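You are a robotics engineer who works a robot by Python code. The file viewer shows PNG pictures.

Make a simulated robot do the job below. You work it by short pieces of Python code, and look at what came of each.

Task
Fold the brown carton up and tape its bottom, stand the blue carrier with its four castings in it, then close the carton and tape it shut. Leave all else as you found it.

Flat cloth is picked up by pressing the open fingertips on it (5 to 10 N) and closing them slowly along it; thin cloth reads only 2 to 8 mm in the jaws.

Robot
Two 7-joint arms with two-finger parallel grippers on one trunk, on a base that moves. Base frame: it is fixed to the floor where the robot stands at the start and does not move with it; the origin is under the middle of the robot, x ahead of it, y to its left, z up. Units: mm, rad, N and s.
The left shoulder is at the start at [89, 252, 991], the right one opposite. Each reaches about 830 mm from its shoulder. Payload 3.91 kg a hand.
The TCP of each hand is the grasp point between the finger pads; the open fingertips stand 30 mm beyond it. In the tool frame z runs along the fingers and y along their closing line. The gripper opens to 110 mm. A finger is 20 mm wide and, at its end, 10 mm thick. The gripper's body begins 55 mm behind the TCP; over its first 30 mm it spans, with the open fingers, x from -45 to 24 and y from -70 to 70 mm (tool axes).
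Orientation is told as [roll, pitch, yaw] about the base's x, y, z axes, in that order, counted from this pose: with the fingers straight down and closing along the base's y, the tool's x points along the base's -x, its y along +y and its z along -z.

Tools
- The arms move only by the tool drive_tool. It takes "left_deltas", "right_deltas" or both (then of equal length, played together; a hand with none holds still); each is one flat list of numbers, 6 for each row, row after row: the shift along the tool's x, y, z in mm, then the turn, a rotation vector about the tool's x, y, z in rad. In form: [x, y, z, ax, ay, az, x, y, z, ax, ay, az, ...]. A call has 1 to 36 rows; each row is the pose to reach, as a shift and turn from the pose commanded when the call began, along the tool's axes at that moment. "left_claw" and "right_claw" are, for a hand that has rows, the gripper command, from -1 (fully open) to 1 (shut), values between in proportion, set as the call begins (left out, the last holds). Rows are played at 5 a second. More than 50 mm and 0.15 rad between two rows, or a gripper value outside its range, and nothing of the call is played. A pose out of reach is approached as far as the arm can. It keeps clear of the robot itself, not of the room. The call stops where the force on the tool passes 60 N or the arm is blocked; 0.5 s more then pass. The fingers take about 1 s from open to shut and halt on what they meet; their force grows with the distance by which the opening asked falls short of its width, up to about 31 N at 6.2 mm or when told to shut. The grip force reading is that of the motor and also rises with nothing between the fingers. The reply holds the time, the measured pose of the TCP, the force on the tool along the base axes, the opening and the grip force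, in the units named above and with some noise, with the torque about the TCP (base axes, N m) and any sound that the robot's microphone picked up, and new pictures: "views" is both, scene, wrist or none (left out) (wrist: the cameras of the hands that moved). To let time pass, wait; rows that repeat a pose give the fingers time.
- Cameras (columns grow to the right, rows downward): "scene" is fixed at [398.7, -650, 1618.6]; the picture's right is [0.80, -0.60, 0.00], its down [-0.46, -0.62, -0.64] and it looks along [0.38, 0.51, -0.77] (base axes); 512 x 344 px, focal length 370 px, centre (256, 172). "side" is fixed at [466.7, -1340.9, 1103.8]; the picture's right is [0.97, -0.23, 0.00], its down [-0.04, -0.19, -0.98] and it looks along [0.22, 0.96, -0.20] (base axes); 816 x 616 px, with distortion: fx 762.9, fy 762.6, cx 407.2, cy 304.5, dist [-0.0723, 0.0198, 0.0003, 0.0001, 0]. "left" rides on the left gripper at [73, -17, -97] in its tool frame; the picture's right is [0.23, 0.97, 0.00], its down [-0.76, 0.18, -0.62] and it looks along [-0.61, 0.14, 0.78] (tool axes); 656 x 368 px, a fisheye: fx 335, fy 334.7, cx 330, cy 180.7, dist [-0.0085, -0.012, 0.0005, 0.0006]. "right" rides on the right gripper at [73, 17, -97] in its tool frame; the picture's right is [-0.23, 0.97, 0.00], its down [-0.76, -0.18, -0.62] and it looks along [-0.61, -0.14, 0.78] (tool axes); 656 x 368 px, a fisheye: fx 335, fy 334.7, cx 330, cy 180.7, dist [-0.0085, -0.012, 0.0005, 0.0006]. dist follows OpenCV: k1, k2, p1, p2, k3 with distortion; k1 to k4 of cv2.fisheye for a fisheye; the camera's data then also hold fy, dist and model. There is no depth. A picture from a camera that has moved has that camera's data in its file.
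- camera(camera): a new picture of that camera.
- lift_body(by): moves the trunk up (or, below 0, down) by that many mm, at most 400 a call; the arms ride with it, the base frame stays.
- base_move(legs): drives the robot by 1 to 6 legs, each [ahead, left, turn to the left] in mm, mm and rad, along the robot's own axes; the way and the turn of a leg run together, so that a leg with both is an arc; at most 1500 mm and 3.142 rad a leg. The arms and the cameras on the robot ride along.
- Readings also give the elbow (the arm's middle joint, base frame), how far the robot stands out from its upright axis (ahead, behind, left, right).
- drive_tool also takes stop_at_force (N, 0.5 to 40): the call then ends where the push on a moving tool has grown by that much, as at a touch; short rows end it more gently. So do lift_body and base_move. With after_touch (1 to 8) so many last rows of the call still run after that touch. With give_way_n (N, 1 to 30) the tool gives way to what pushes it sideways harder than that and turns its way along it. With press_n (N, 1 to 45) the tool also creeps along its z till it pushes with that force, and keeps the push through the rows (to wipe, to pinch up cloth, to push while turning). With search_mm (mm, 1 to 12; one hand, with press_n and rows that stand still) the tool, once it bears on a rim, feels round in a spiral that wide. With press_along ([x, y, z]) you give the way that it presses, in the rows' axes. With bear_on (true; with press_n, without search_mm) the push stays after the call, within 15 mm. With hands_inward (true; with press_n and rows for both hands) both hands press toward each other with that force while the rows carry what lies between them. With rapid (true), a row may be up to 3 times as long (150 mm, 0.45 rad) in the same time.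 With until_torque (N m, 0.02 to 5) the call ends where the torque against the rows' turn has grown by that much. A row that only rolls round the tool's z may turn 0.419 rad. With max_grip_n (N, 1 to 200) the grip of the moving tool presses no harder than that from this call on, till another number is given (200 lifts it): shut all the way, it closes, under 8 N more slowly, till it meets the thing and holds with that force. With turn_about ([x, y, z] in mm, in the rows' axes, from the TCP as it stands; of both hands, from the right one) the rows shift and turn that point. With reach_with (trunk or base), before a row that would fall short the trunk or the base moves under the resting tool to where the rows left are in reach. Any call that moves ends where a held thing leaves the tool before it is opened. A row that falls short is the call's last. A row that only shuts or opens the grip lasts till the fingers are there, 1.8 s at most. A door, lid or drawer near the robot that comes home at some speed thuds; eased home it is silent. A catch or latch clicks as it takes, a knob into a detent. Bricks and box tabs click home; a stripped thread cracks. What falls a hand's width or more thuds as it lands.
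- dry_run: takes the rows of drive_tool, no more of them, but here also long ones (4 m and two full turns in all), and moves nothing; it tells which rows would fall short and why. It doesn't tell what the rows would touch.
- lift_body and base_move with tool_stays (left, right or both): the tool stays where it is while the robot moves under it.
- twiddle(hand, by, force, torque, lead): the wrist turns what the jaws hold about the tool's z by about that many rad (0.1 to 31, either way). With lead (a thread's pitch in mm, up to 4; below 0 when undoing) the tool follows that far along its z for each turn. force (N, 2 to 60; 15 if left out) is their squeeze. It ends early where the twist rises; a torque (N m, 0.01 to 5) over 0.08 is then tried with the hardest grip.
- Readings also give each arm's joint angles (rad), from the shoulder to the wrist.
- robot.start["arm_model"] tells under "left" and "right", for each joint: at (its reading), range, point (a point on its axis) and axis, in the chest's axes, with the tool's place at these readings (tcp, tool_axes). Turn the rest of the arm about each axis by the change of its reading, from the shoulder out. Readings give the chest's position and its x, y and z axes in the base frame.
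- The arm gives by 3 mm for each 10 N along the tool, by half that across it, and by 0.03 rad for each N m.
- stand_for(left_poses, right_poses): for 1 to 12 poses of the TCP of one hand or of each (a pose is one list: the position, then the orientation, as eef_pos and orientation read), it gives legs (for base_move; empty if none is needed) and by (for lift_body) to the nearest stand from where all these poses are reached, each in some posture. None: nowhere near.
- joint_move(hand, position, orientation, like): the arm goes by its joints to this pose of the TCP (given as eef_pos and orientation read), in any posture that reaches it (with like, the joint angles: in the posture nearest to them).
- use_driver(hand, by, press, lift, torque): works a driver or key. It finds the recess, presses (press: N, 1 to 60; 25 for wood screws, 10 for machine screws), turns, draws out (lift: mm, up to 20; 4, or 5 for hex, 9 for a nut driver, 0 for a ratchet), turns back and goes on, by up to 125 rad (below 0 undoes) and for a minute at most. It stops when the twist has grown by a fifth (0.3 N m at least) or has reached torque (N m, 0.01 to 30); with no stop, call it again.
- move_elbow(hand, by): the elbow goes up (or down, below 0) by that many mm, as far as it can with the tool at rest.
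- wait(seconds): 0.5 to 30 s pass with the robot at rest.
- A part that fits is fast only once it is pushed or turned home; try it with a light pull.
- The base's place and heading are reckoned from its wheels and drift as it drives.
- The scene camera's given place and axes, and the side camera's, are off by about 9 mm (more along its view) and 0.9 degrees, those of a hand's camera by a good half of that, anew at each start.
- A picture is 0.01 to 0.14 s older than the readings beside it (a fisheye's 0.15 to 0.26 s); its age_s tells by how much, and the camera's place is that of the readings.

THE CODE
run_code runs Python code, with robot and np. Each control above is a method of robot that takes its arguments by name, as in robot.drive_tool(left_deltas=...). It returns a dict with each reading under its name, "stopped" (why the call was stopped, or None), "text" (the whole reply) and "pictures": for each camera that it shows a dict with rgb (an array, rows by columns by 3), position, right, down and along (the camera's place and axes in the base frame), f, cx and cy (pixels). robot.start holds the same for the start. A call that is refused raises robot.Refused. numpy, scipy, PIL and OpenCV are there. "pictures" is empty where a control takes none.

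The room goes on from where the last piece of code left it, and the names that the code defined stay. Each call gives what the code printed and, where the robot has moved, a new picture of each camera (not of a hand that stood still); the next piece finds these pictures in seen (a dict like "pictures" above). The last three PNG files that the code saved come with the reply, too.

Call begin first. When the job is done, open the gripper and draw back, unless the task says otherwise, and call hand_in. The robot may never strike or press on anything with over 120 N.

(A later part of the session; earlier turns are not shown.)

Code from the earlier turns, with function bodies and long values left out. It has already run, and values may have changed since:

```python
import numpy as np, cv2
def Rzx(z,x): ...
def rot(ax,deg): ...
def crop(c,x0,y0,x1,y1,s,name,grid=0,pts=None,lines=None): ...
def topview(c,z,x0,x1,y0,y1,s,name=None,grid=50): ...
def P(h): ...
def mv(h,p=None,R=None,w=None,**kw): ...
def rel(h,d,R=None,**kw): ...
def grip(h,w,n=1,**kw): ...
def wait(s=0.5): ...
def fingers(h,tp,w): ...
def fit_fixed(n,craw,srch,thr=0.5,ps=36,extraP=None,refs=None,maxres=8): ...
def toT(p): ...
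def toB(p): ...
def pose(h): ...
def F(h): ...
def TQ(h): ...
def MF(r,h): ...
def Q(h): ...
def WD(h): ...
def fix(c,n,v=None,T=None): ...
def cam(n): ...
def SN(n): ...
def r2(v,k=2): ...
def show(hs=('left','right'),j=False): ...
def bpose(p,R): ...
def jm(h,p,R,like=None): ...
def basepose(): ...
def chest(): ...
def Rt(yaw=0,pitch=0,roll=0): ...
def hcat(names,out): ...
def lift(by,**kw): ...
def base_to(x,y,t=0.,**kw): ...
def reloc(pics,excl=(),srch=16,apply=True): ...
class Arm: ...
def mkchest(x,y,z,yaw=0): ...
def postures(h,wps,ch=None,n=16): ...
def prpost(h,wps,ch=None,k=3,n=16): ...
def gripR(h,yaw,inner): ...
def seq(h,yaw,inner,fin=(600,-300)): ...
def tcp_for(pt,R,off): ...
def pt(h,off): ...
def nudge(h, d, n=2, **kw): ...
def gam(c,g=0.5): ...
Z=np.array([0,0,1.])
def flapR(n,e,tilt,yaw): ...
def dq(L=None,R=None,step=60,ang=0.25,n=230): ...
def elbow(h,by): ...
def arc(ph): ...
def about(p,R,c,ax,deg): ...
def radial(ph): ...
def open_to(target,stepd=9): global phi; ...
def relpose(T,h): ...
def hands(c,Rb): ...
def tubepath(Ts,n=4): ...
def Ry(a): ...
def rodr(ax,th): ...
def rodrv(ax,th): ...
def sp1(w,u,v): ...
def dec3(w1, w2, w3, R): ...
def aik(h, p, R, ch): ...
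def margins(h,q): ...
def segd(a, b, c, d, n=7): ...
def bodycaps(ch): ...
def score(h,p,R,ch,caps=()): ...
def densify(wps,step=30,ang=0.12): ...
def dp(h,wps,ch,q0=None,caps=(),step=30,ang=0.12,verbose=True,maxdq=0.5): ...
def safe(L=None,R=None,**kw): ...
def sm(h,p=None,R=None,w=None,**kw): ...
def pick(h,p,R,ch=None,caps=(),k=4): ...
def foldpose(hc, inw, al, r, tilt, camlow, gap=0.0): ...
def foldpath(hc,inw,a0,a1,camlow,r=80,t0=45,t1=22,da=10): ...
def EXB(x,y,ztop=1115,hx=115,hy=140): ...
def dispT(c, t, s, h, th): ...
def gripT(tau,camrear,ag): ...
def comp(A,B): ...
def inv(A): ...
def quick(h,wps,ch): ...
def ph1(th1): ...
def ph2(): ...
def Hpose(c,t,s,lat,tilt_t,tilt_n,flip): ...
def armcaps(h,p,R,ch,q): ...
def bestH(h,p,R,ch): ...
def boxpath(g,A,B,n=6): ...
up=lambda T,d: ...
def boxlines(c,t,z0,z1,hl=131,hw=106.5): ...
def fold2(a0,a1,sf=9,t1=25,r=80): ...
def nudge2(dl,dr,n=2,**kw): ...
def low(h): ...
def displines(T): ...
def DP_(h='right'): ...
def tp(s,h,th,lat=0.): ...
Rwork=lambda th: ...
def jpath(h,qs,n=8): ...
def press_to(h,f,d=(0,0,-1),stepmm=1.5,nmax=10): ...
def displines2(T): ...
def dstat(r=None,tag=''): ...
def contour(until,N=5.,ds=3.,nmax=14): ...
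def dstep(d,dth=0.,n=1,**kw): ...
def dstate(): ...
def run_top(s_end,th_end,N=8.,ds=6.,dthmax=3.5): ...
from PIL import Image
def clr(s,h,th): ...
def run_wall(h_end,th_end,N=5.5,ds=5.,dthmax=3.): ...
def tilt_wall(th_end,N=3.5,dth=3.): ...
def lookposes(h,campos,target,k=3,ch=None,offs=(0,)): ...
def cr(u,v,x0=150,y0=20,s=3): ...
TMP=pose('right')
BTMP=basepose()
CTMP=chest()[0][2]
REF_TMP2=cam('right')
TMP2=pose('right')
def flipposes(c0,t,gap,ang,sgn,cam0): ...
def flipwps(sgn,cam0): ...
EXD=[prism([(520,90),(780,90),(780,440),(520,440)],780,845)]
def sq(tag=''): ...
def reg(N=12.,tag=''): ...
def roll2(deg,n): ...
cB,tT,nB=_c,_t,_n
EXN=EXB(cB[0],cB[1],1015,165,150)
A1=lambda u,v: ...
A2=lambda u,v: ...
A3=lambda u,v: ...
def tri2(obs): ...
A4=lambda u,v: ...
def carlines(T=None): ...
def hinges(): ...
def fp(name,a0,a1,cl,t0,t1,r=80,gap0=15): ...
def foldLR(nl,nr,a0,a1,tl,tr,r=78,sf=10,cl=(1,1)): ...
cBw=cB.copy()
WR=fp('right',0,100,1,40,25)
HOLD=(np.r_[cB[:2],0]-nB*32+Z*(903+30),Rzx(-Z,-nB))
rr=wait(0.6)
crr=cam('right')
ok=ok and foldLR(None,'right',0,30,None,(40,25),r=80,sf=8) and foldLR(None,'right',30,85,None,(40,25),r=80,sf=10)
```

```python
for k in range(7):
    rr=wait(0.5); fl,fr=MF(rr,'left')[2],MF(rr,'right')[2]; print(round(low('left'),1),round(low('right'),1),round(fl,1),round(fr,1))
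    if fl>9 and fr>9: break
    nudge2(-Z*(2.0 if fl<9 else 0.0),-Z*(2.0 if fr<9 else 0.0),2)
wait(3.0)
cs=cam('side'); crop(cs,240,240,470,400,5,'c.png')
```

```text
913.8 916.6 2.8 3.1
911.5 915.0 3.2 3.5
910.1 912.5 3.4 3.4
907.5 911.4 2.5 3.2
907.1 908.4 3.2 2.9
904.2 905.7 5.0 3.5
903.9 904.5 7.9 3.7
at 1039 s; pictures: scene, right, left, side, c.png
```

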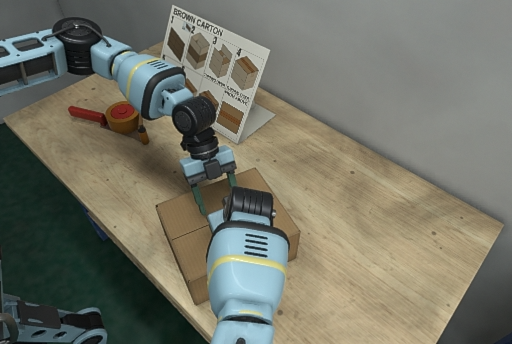

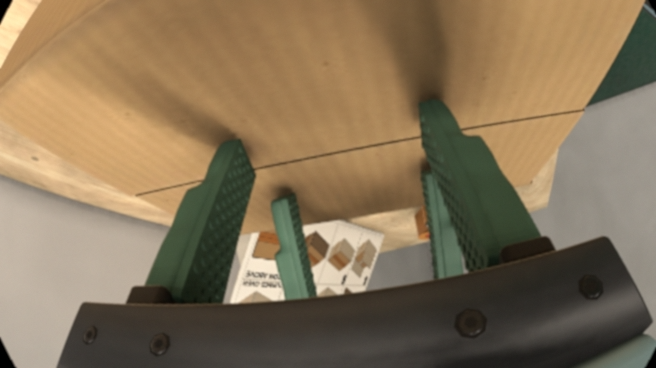

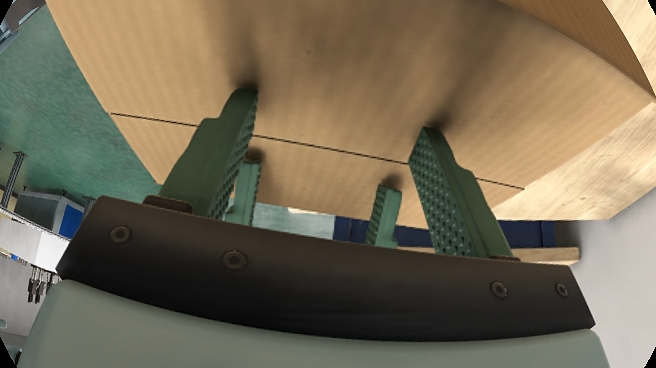

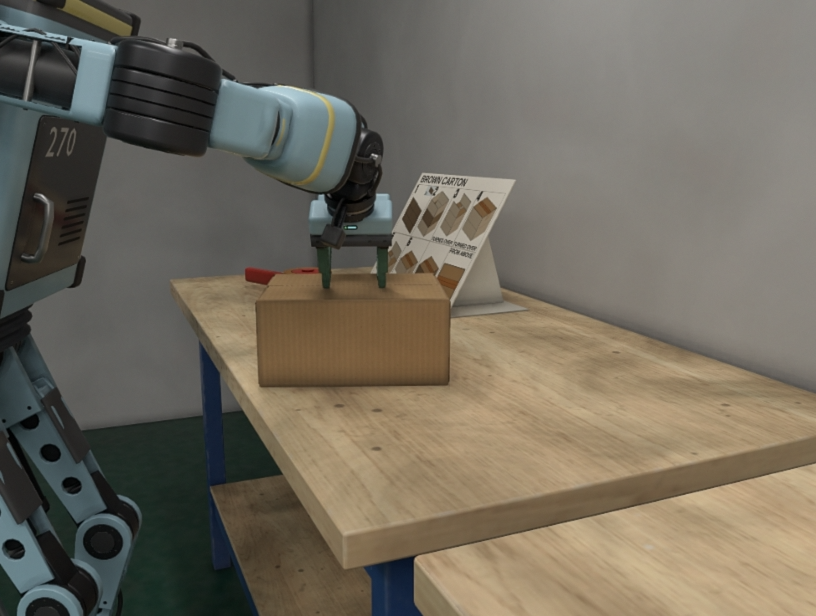

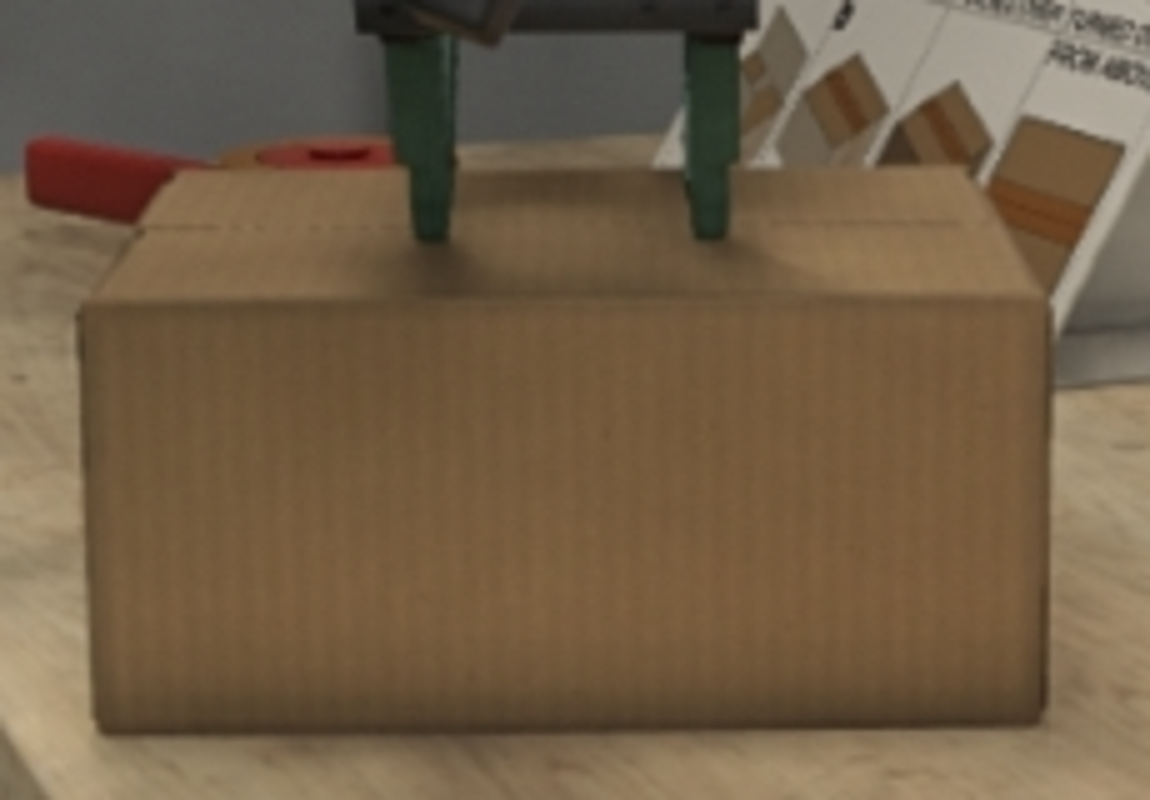

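```python
nudge2(Z*30+nB*4,Z*30-nB*4,8); nudge2(Z*40+nB*15,Z*40-nB*15,6); rr=wait(0.5); print(MF(rr,'left'),MF(rr,'right'))
cB=cBw.copy(); cB[2]=907.5
safe(L=(P('left')+Z*130+nB*90,None),R=(P('right')+Z*130-nB*90,None),step=25); wait(1.0)
cs=cam('side'); crop(cs,240,200,470,400,4,'c.png')
```

```text
[-0.1 -0.2 -0.1] [ 0.1 -0.2 -0.2]
L p [ 647.  -193.7 1126.6] z [-0.17, -0.44, -0.88] y [0.94, -0.34, -0.01] F [0.4 0.6 0.4] T [-0.02, 0.03, -0.01] w 70.3 g 0.0
R p [ 548.1 -475.6 1132.5] z [0.18, 0.45, -0.87] y [-0.94, 0.35, -0.01] F [-0.1  0.6 -0.1] T [-0.0, -0.02, 0.0] w 69.8 g 0.1
at 1047 s; pictures: scene, right, left, side, c.png
```

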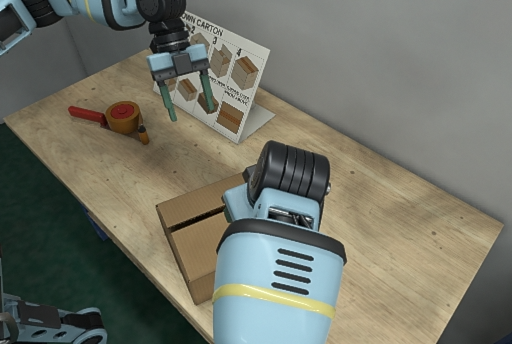

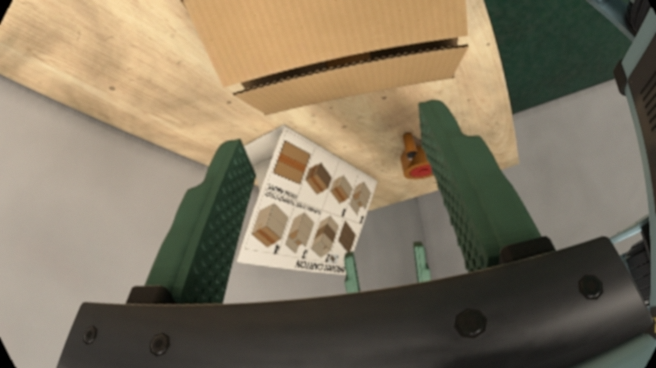

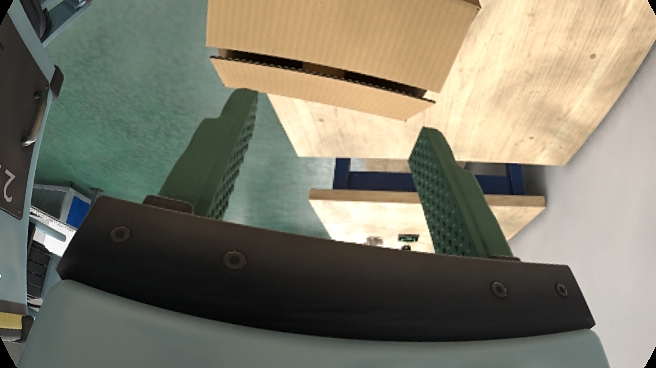

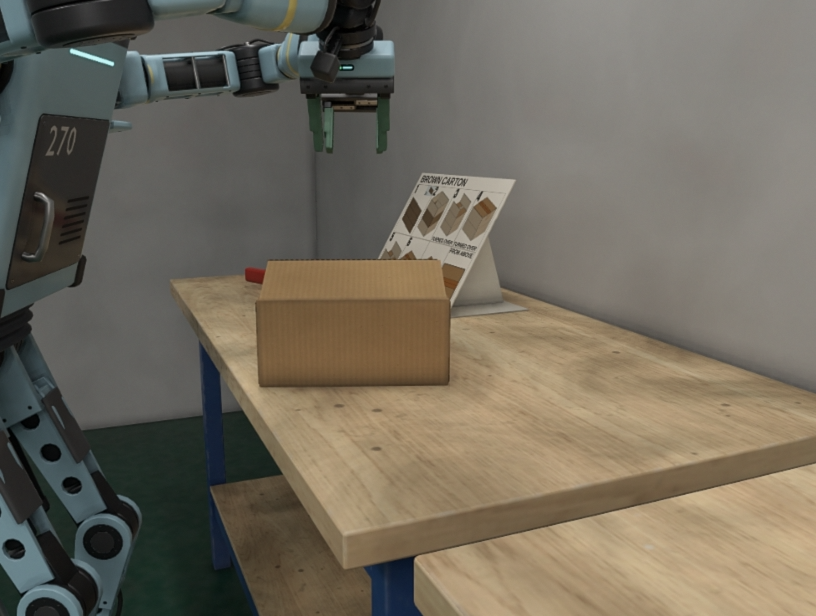

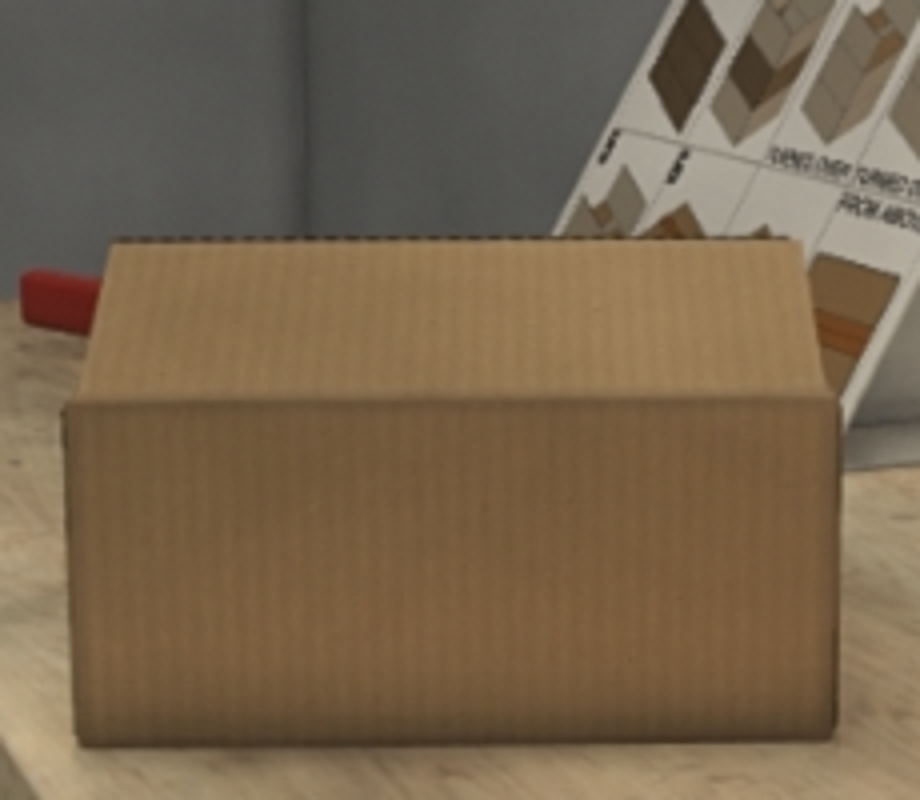

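```python
bx,by,bt=basepose(); Rb_=rot(Z,np.degrees(bt)); B0=np.array([bx,by,0])
sm('left',B0+Rb_@np.array([400,270,1170.]),Rb_@Rzx([0.25,-0.1,-0.96],[-1,0,0]),w=50,step=30,j=True)
pr=B0+Rb_@np.array([480,-200,1200.]); sm('right',pr,None,w=44,step=30)
jm('right',pr,Rb_@TMP[1],like=[2.3,0.6,-1.6,1.7,-1.35,1.6,-0.8])
base_to(115,385,0); wait(0.5)
cl,crr=cam('left'),cam('right'); reloc([cl,crr],EXN+EXD,srch=24); print(basepose(),BTMP,CTMP,chest()[0])
```

```text
L p [ 590.1  -45.1 1172.6] z [0.21, -0.18, -0.96] y [0.33, 0.94, -0.11] F [-0.5 -0.6 -0.9] T [-0.06, -0.0, 0.0] w 50.3 g 0.1 q [2.34, 1.15, -1.68, 2.2, 1.76, -1.51, 1.07] el [ 472.3  283.2 1293.6]
R p [ 511.7 -516.4 1200. ] z [0.18, 0.45, -0.88] y [-0.94, 0.35, -0.01] F [ 0.2 -0.7  0.4] T [-0.0, -0.02, 0.0] w 43.5 g 0.1
R p [ 511.9 -515.8 1199.7] z [0.0, -0.0, -1.0] y [0.99, 0.1, 0.0] F [-0.4  0.6  0.3] T [0.03, 0.02, 0.02] w 43.5 g 0.1 q [2.27, 0.67, -1.6, 1.65, -1.25, 1.76, -1.0] el [ 256.6 -681.1 1319. ]
base [112.895, 382.056, -0.007] out [541.0, 280.0, 612.0, 503.0]
reloc n 68 inl 1.0 shift [ 7.3 13.2] yaw deg 0.06 at [640.9 184.4] spread [154.4 264.8]
(np.float64(119.92556145480195), np.float64(394.36705555806685), np.float64(-0.006150696761861502)) (np.float64(119.53080070625354), np.float64(380.5863751693448), np.float64(-0.02309009548082938)) 1118.0999999999997 [ 141.3  393.1 1220.9]
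at 1065 s; pictures: scene, right, left, side
```

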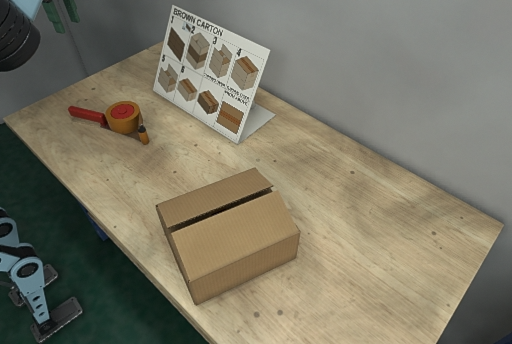

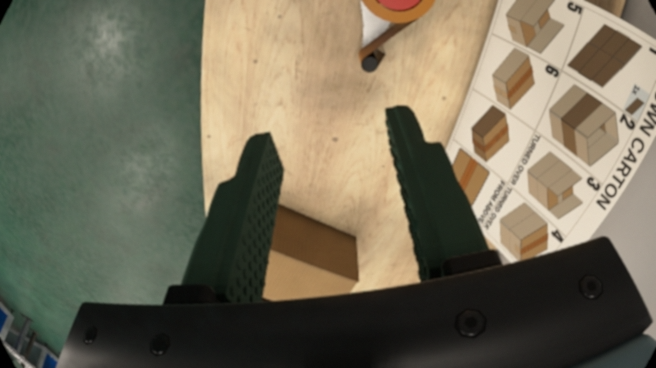

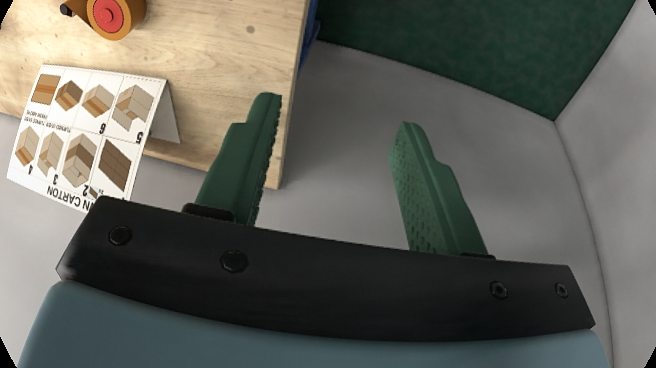

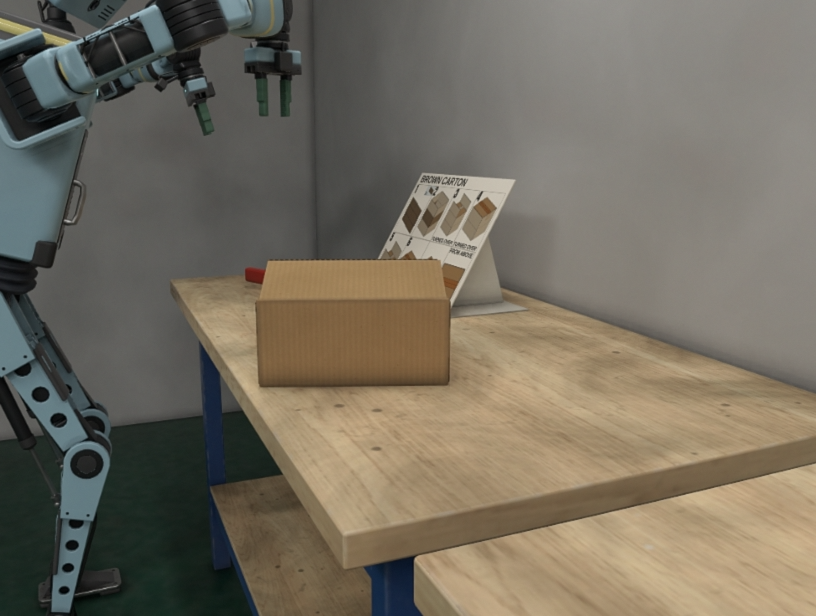

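```python
sm('right',TMP2[0]+Z*200,TMP2[1],step=30); lift(-95)
sm('right',TMP2[0],TMP2[1],step=20,j=True); wait(0.6)
c=cam('right'); reloc([c,cam('left')],EXN+EXD,srch=12); c=cam('right')
ta=topview(REF_TMP2,833,540,760,130,400,3); tb=topview(c,833,540,760,130,400,3)
ta=np.asarray(ta); tb=np.asarray(tb); print(ta.shape)
Image.fromarray(np.hstack([ta,tb]).astype(np.uint8)).save('a.png')
Image.fromarray(np.hstack([np.asarray(REF_TMP2['rgb']),np.asarray(c['rgb'])]).astype(np.uint8)).save('b.png')
```

```text
R p [ 622.3  300.3 1070.8] z [0.0, -0.01, -1.0] y [0.91, 0.42, -0.0] F [-0.   0.6 -0.2] T [0.02, -0.02, 0.01] w 43.5 g 0.0
chest [ 175.2  393.2 1118.9] pitch 29.0 travel [-374.0, 140.0] out [558.0, 300.0, 614.0, 436.0]
R p [620.3 299.7 873.2] z [-0.01, -0.01, -1.0] y [0.91, 0.42, -0.01] F [ 0.4 -0.3 -0.3] T [0.01, -0.0, 0.03] w 43.5 g 0.0 q [1.93, 0.45, -1.51, 1.73, -1.7, 1.6, -0.75] el [ 500.6   18.4 1063.7]
reloc n 44 inl 0.77 shift [-0.8 -3.1] yaw deg 0.25 at [615.2 351.7] spread [157.5 146.7]
(660, 810, 3)
at 1071 s; pictures: scene, right, left, side, a.png, b.png
```

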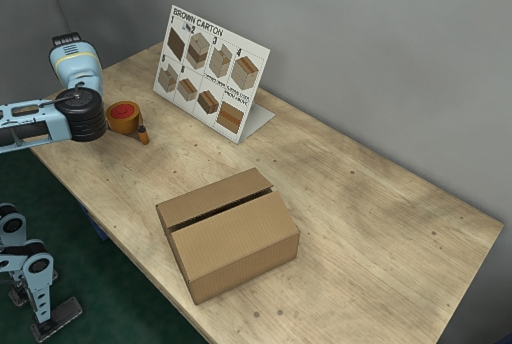

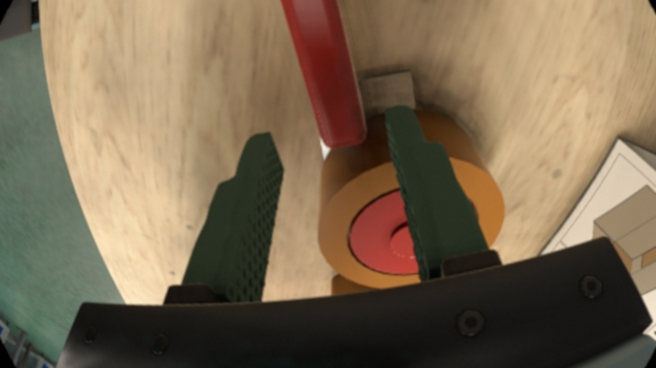

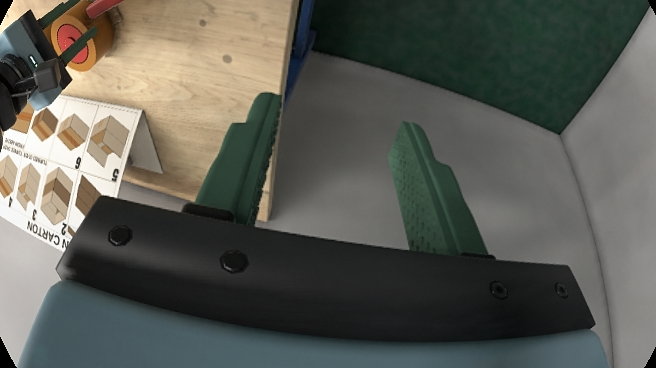

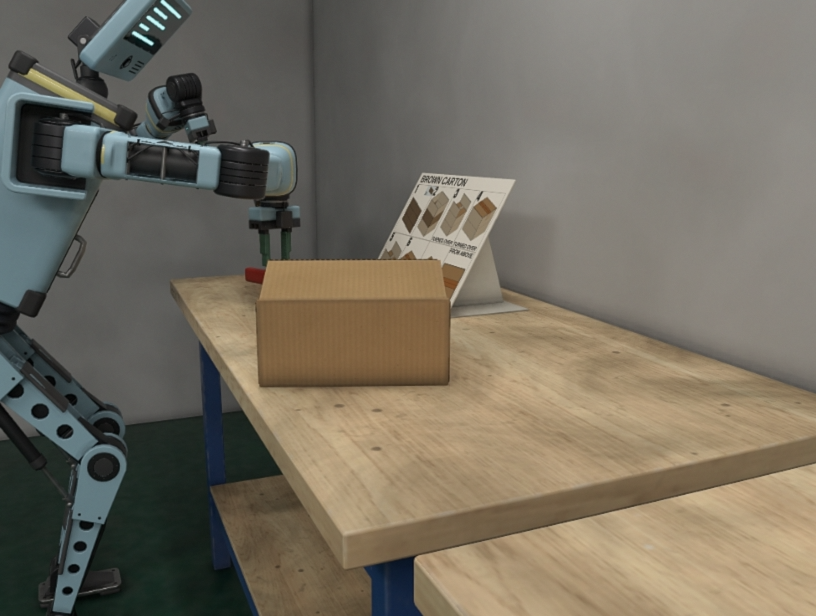

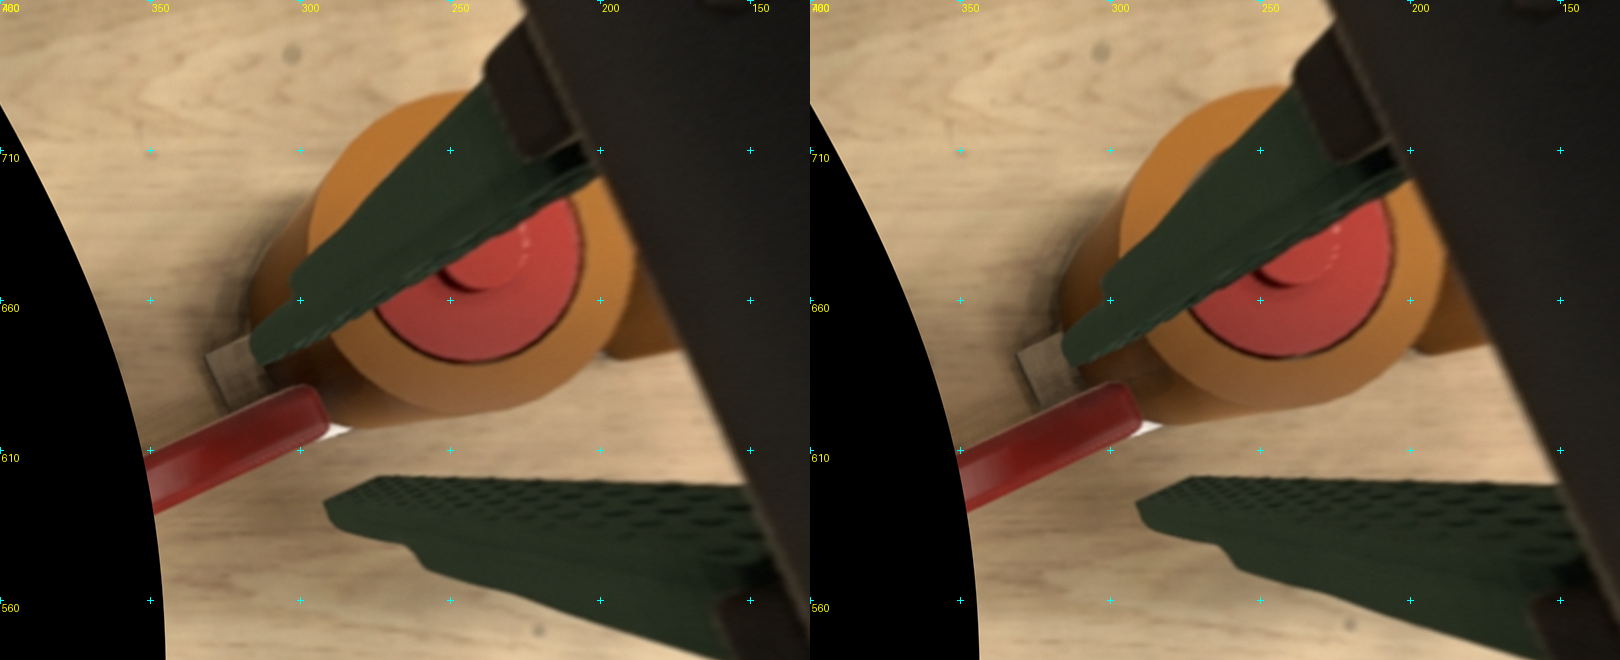

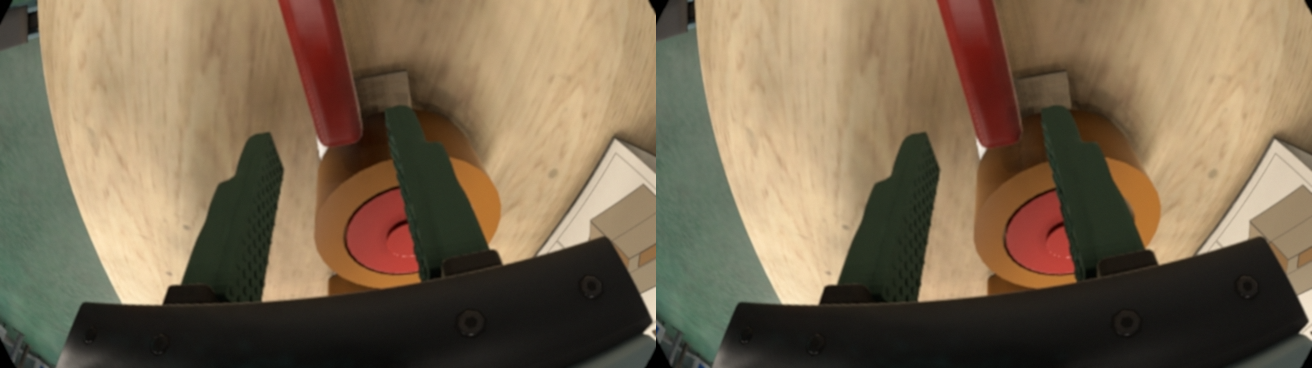

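```python
pt_=P('right')+(TMP[0]-TMP2[0])+[0.8,-0.8,0]; pt_[2]=814.5
mv('right',pt_+Z*14,TMP[1],step=8,stop_at_force=5); r=mv('right',pt_,TMP[1],step=3,stop_at_force=5)
grip('right',28,3); grip('right',0,6); wait(0.5)
PICK2=pose('right')
nudge('right',Z*10,3); rr=wait(0.6); print(MF(rr,'right'),TQ('right'))
rel('right',Z*80,step=12); wait(0.5)
c=cam('right'); crop(c,150,0,560,320,3,'a.png',lines=displines2(DP_()))
```

```text
R p [620.7 298.4 830.2] z [-0.0, -0.01, -1.0] y [0.9, 0.43, -0.0] F [-0.2 -0.3  0.3] T [0.01, -0.0, 0.03] w 43.5 g 0.1
R p [620.2 297.9 814.4] z [0.0, 0.01, -1.0] y [0.9, 0.43, 0.0] F [-0.9  0.3  0.5] T [-0.01, 0.01, 0.02] w 43.5 g 0.0
R p [620.2 298.  814.8] z [0.0, 0.01, -1.0] y [0.9, 0.43, 0.0] F [-0.5  0.4  0.4] T [-0.0, -0.03, 0.01] w 27.6 g 0.1
R p [620.2 297.9 814.9] z [-0.0, 0.0, -1.0] y [0.9, 0.43, -0.0] F [ 0.1 -0.  -0.3] T [-0.13, 0.13, 0.08] w 21.8 g 30.4
[ 0.  -0.3 -4.3] [0.2 0.2 0. ]
R p [621.1 298.2 905.2] z [0.0, 0.01, -1.0] y [0.9, 0.43, 0.0] F [-0.5 -0.1 -4.1] T [0.19, 0.18, 0.01] w 21.8 g 30.7
at 1082 s; pictures: scene, right, side, a.png
```

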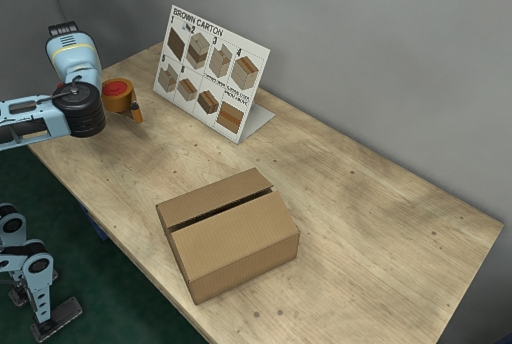

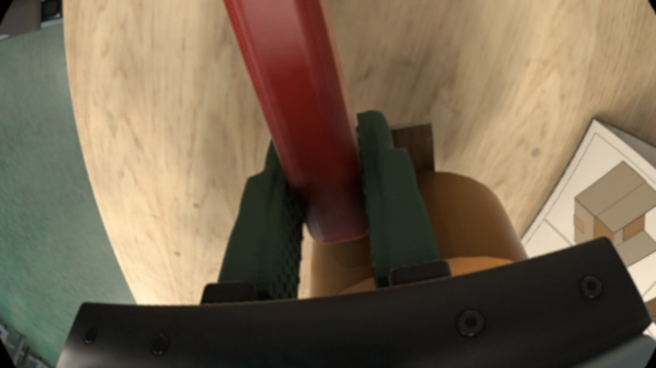

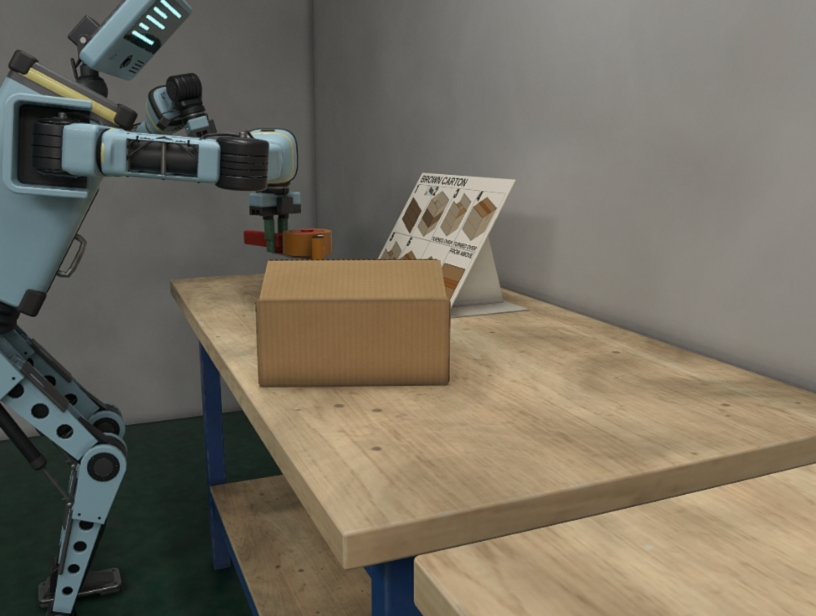

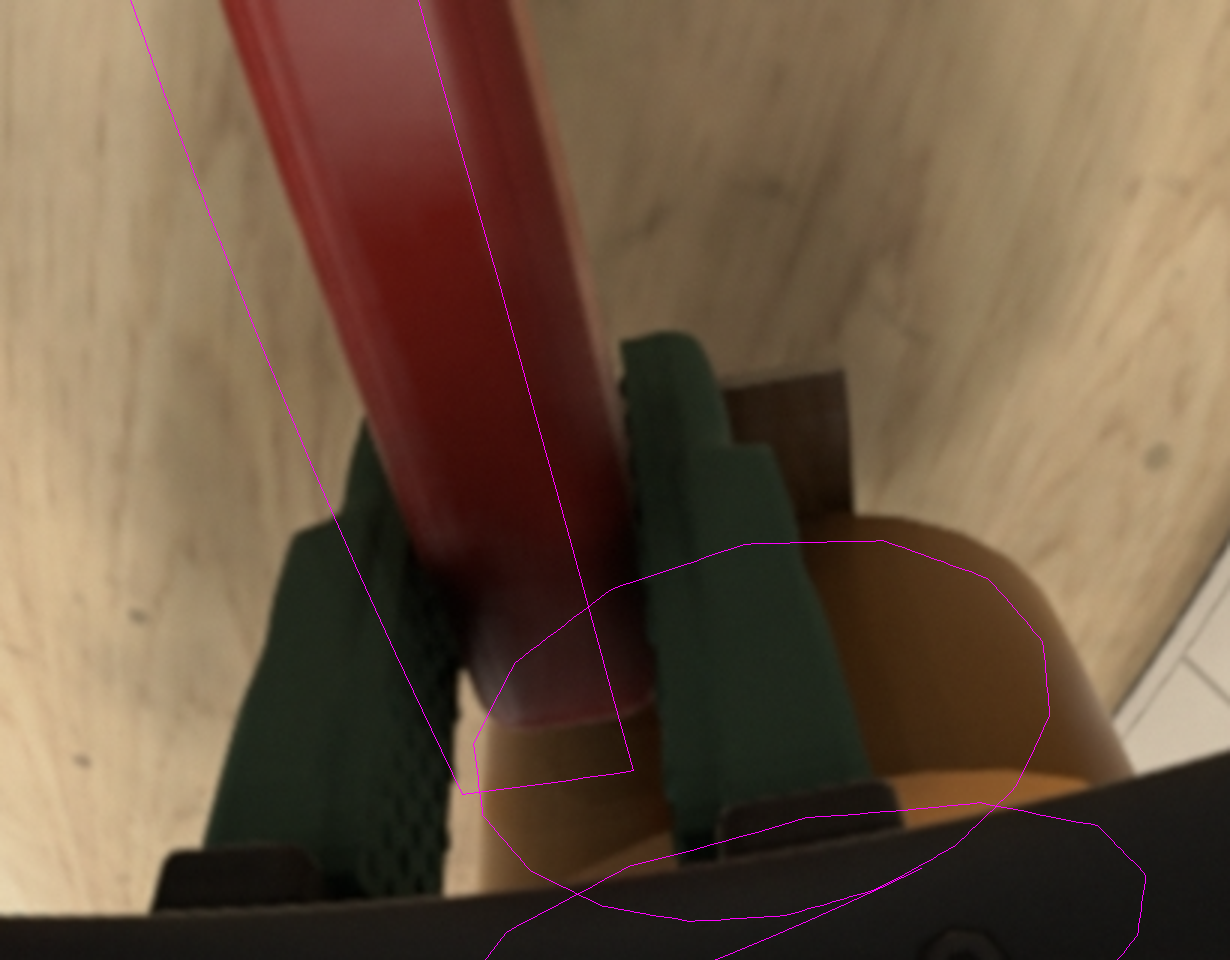

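```python
w1=[tp(*w) for w in [(-190,60,122)]+ph1(122)+[(18,12,90)]]; w2=[tp(*w) for w in [(18,10,90),(75,10,68),(120,10,28),(140,-10,28),(140,-70,20),(140,-70,50),(175,-60,42)]]
H1=Hpose(cB,tT,68,0,15,0,1); H2=Hpose(cB,tT,10,74,0,30,1)
res=[]
for z in (1236,1200,1160):
    for x in (130,160,190):
        for y in (-230,-280,-330):
            ch=mkchest(x,y,z); v=dp('right',w1,ch,verbose=False,step=60,ang=0.3)[0]
            res.append((round(float(min(v,bestH('left',H1[0],H1[1],ch)[0])),2),round(float(v),2),x,y,z))
print(sorted(res)[::-1][:10])
res=[]
for z in (1236,1200):
    for x in (0,40,80):
        for y in (-380,-440,-500):
            ch=mkchest(x,y,z); v=dp('right',w2,ch,verbose=False,step=60,ang=0.3)[0]
            res.append((round(float(min(v,bestH('left',H2[0],H2[1],ch)[0])),2),round(float(v),2),x,y,z))
print(sorted(res)[::-1][:10])
```

```text
[(0.36, 0.38, 130, -330, 1160), (0.34, 0.35, 160, -330, 1200), (0.34, 0.34, 160, -280, 1200), (0.33, 0.35, 190, -330, 1236), (0.33, 0.33, 190, -280, 1236), (0.27, 0.27, 160, -330, 1160), (0.26, 0.26, 160, -230, 1160), (0.25, 0.25, 190, -330, 1200), (0.25, 0.25, 160, -280, 1160), (0.24, 0.24, 190, -230, 1236)]
[(0.51, 0.54, 0, -440, 1236), (0.49, 0.49, 40, -440, 1236), (0.48, 0.48, 0, -440, 1200), (0.44, 0.44, 0, -380, 1236), (0.39, 0.39, 80, -440, 1236), (0.39, 0.39, 40, -440, 1200), (0.38, 0.39, 0, -500, 1236), (0.37, 0.37, 40, -500, 1236), (0.37, 0.37, 0, -500, 1200), (0.35, 0.35, 40, -380, 1236)]
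at 1082 s; pictures: none, as the robot has not moved
```

```python
rel('right',Z*100,step=25); lift(108)
sm('right',[(np.array([620,300,1150.]),TMP[1])],step=25,j=True)
Tw=(np.array([590,290,1270.]),Rwork(90))
dp('right',[pose('right'),Tw],chest(),q0=Q('right'),verbose=2)
r=sm('right',[Tw],step=22,ang=0.07,j=True)
```

```text
R p [ 621.   298.2 1004.8] z [-0.0, 0.0, -1.0] y [0.9, 0.43, 0.0] F [ 0.   0.2 -4.9] T [0.22, 0.16, -0.01] w 21.8 g 30.9
chest [ 134.8  386.9 1232.8] pitch 14.8 travel [-482.0, 32.0] out [559.0, 280.0, 596.0, 421.0]
R p [ 619.9  300.7 1150.4] z [-0.0, -0.0, -1.0] y [0.91, 0.42, -0.0] F [ 0.5  0.2 -3.9] T [0.17, 0.19, -0.02] w 21.8 g 31.1 q [1.96, 0.37, -1.43, 1.5, -1.46, 1.78, -0.86] el [ 467.7   40.7 1276. ]
right margin 0.36
     [2.09, 0.38, -1.61, 1.5, -1.33, 1.65, -0.88] [ 462.   38. 1309.]
     [1.14, 0.73, -0.53, 2.08, -1.47, 0.71, -0.27] [ 368.  -77. 1083.]
R p [ 589.3  289.2 1272.3] z [0.34, 0.94, -0.0] y [0.94, -0.34, 0.0] F [ 0.2 -0.2 -3.1] T [-0.02, 0.1, -0.01] w 21.8 g 30.6 q [1.37, 0.92, -0.87, 2.07, -1.2, 0.46, -0.42] el [ 353.7 -116.6 1147. ]
at 1092 s; pictures: scene, right, left, side
```

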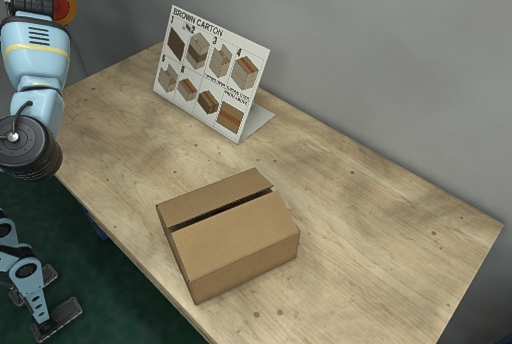

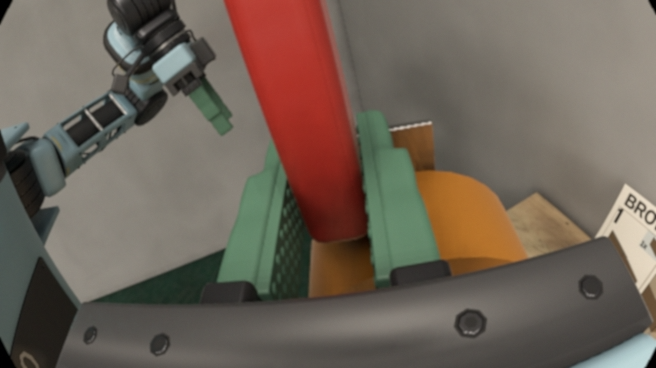

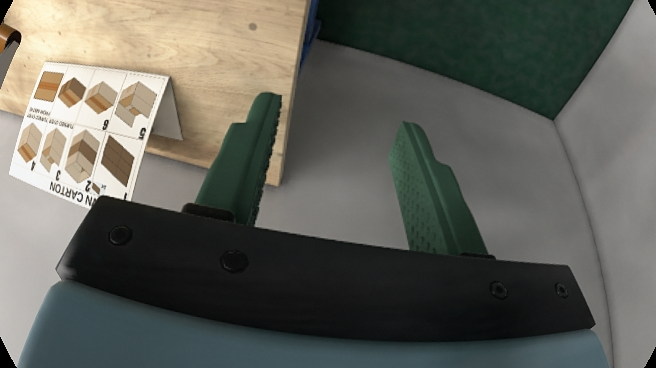

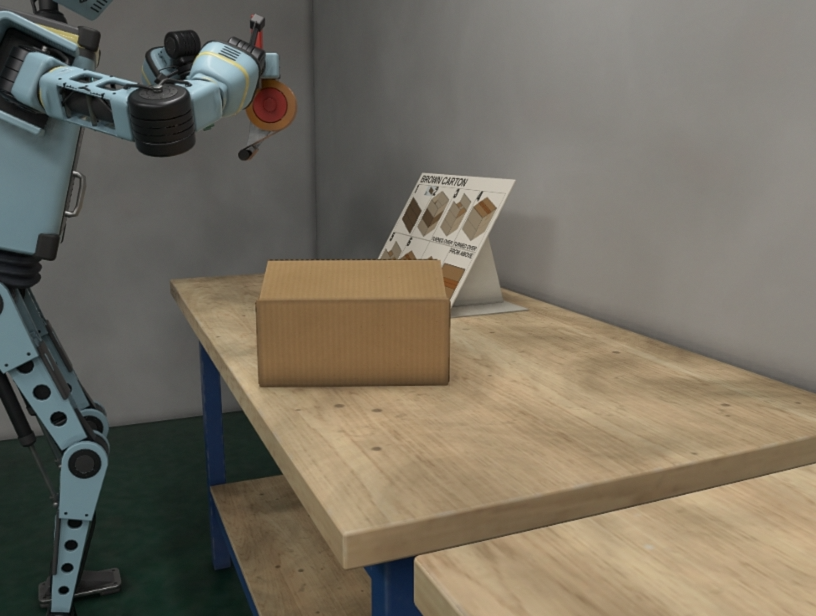

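```python
base_to(150,-300,0); wait(0.5)
EXN=EXB(cB[0],cB[1],955,165,150)
cl=cam('left'); reloc([cl],EXN,srch=24); print(basepose())
base_to(180,-312,basepose()[2]); wait(0.5)
sm('right',[tp(-150,170,100,-60)],step=25,j=True)
cl=cam('left'); reloc([cl],EXN,srch=12); print(basepose(),chest()[0])
```

```text
base [156.768, -293.1, -0.008] out [502.0, 280.0, 596.0, 583.0]
reloc n 362 inl 1.0 shift [-7.6  0.2] yaw deg 0.17 at [782.8 216.9] spread [156.1 355.9]
(np.float64(150.66154562724196), np.float64(-294.5241441592473), np.float64(-0.004750577748218798))
base [179.917, -314.499, -0.006] out [500.0, 280.0, 597.0, 581.0]
R p [ 775.7 -466.1 1250.4] z [0.34, 0.94, -0.0] y [0.93, -0.34, -0.17] F [-0.9  0.3 -5.3] T [0.04, 0.06, -0.03] w 21.8 g 31.1 q [1.35, 0.7, -0.73, 1.49, -0.93, 0.81, -0.74] el [ 453.7 -765.3 1127.3]
reloc n 340 inl 1.0 shift [ 0.2 -0.9] yaw deg -0.08 at [788.6 202.7] spread [152.8 350.7]
(np.float64(179.46386474262067), np.float64(-314.5232327676811), np.float64(-0.007145135939642944)) [ 187.5 -313.8 1234.2]
at 1102 s; pictures: scene, right, left, side
```

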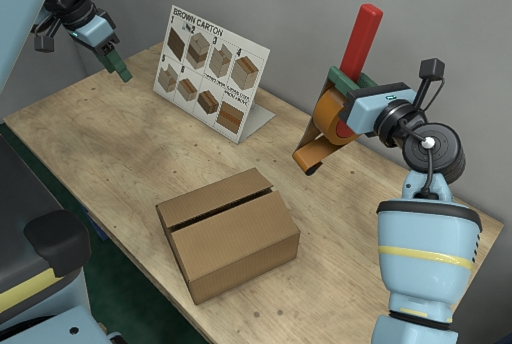

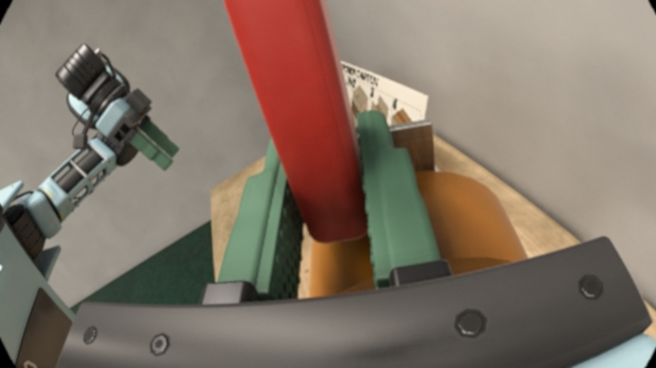

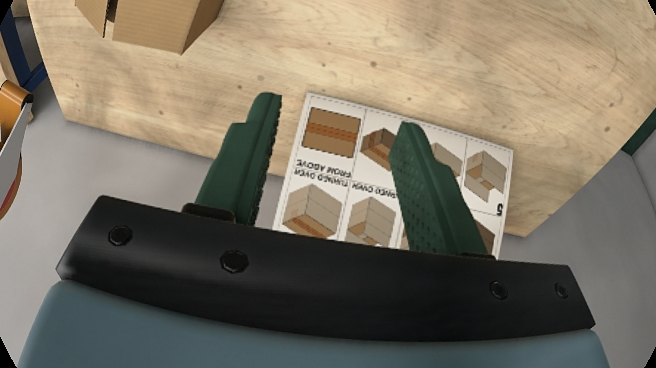

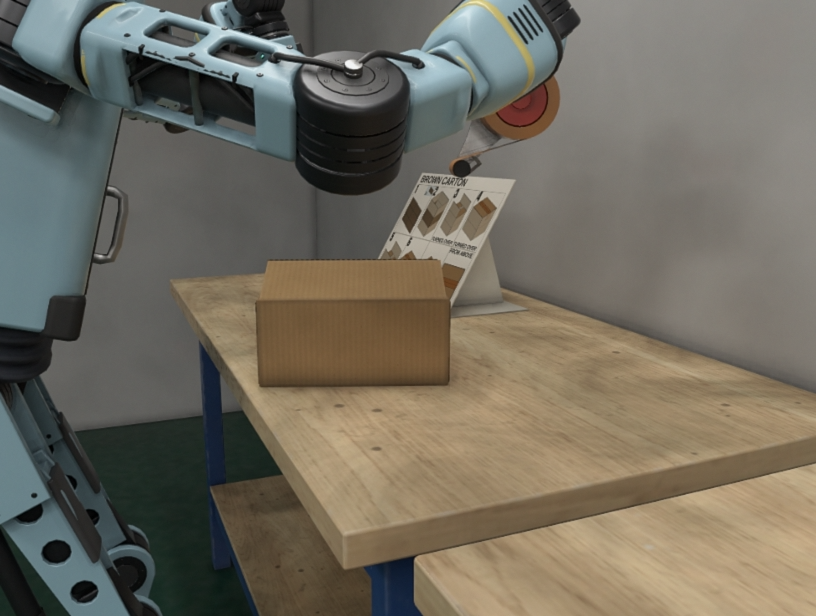

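```python
H1=Hpose(cB,tT,68,0,15,0,1)
sm('left',[(H1[0]+Z*150+nB*60+tT*40,H1[1]),(H1[0]+Z*110+tT*50,H1[1])],step=25,j=True); wait(0.5)
cl=cam('left'); crop(cl,60,0,600,290,2.4,'a.png',lines=boxlines(cB,tT,779.5,905.5)+[(cB+tT*128+Z*37,cB-tT*128+Z*37)])
```

```text
L p [ 477.3 -286.5 1049.1] z [0.24, -0.09, -0.97] y [0.34, 0.94, 0.0] F [ 0.3 -0.   0.6] T [-0.01, 0.0, 0.03] w 50.3 g 0.0 q [1.7, 0.34, -1.45, 2.34, 1.27, -1.73, 1.61] el [ 531.    16.8 1190.5]
at 1106 s; pictures: scene, left, side, a.png
```

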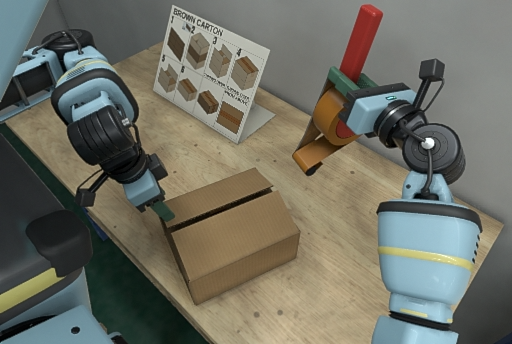

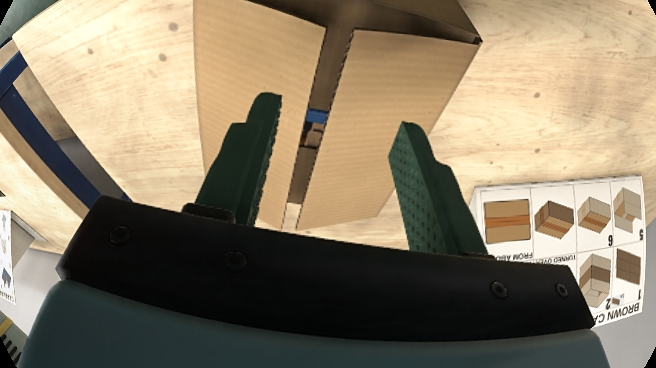

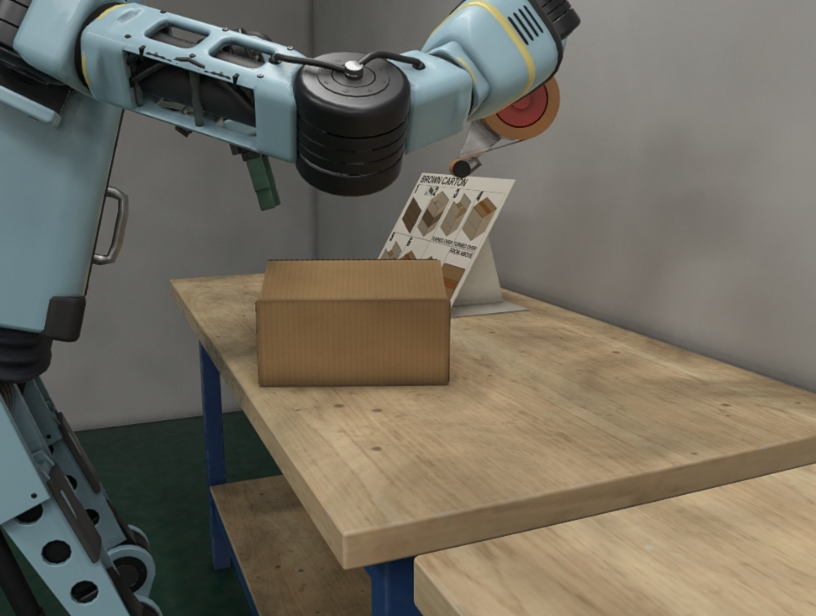

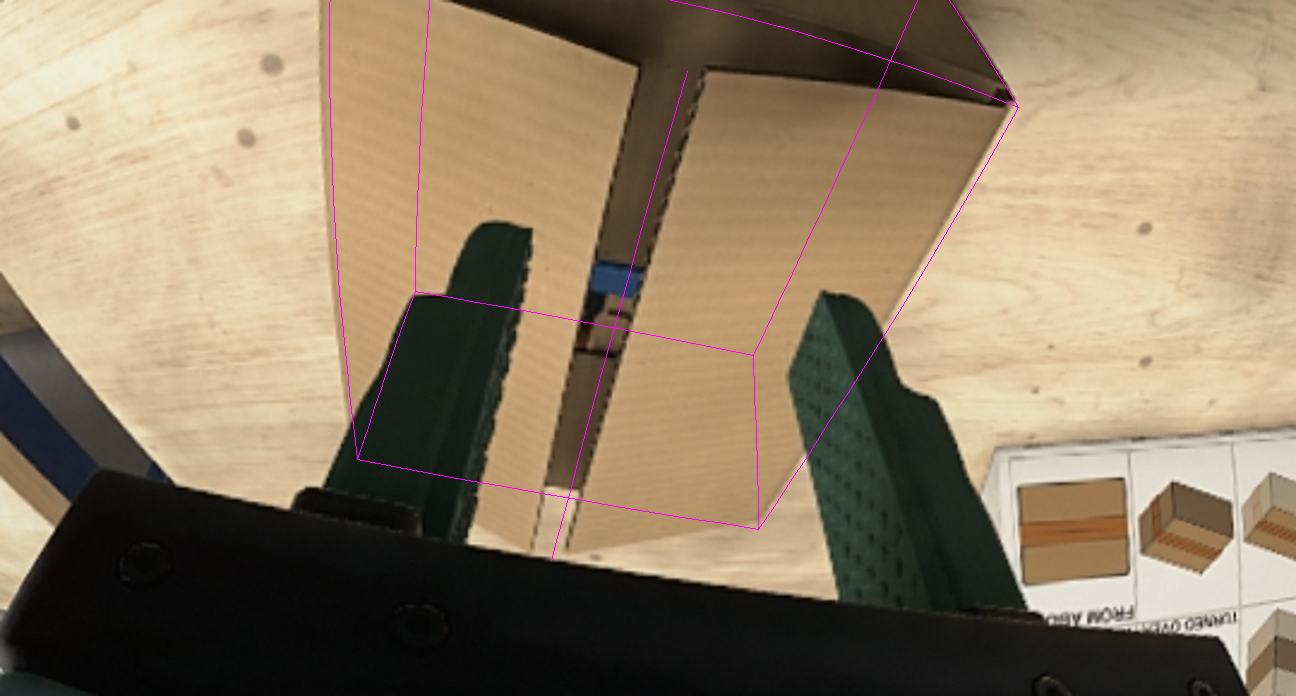

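```python
cB=cB-nB*2.5; H1=Hpose(cB,tT,68,0,15,0,1)
sm('left',[up(H1,50)],step=15); r=mv('left',[up(H1,3)],step=4,stop_at_force=14)
press_to('left',18); wait(0.5); print(low('left'))
cl=cam('left'); crop(cl,60,0,600,290,2.4,'a.png',lines=boxlines(cB,tT,779.5,905.5)+[(cB+tT*128-Z*2,cB-tT*128-Z*2)])
```

```text
L p [ 524.5 -308.7  988.9] z [0.24, -0.09, -0.97] y [0.34, 0.94, -0.0] F [-0.3  0.   0.6] T [-0.03, -0.06, -0.01] w 50.3 g 0.0
L p [ 522.5 -308.9  945. ] z [0.25, -0.09, -0.96] y [0.35, 0.94, 0.0] F [-1.1  0.   4.1] T [0.0, 0.0, -0.01] w 49.7 g 0.0
left presses [ 0.7  0.2 13.1] at [ 523.1 -307.8  936. ]
904.4118324470842
at 1122 s; pictures: scene, left, side, a.png
```

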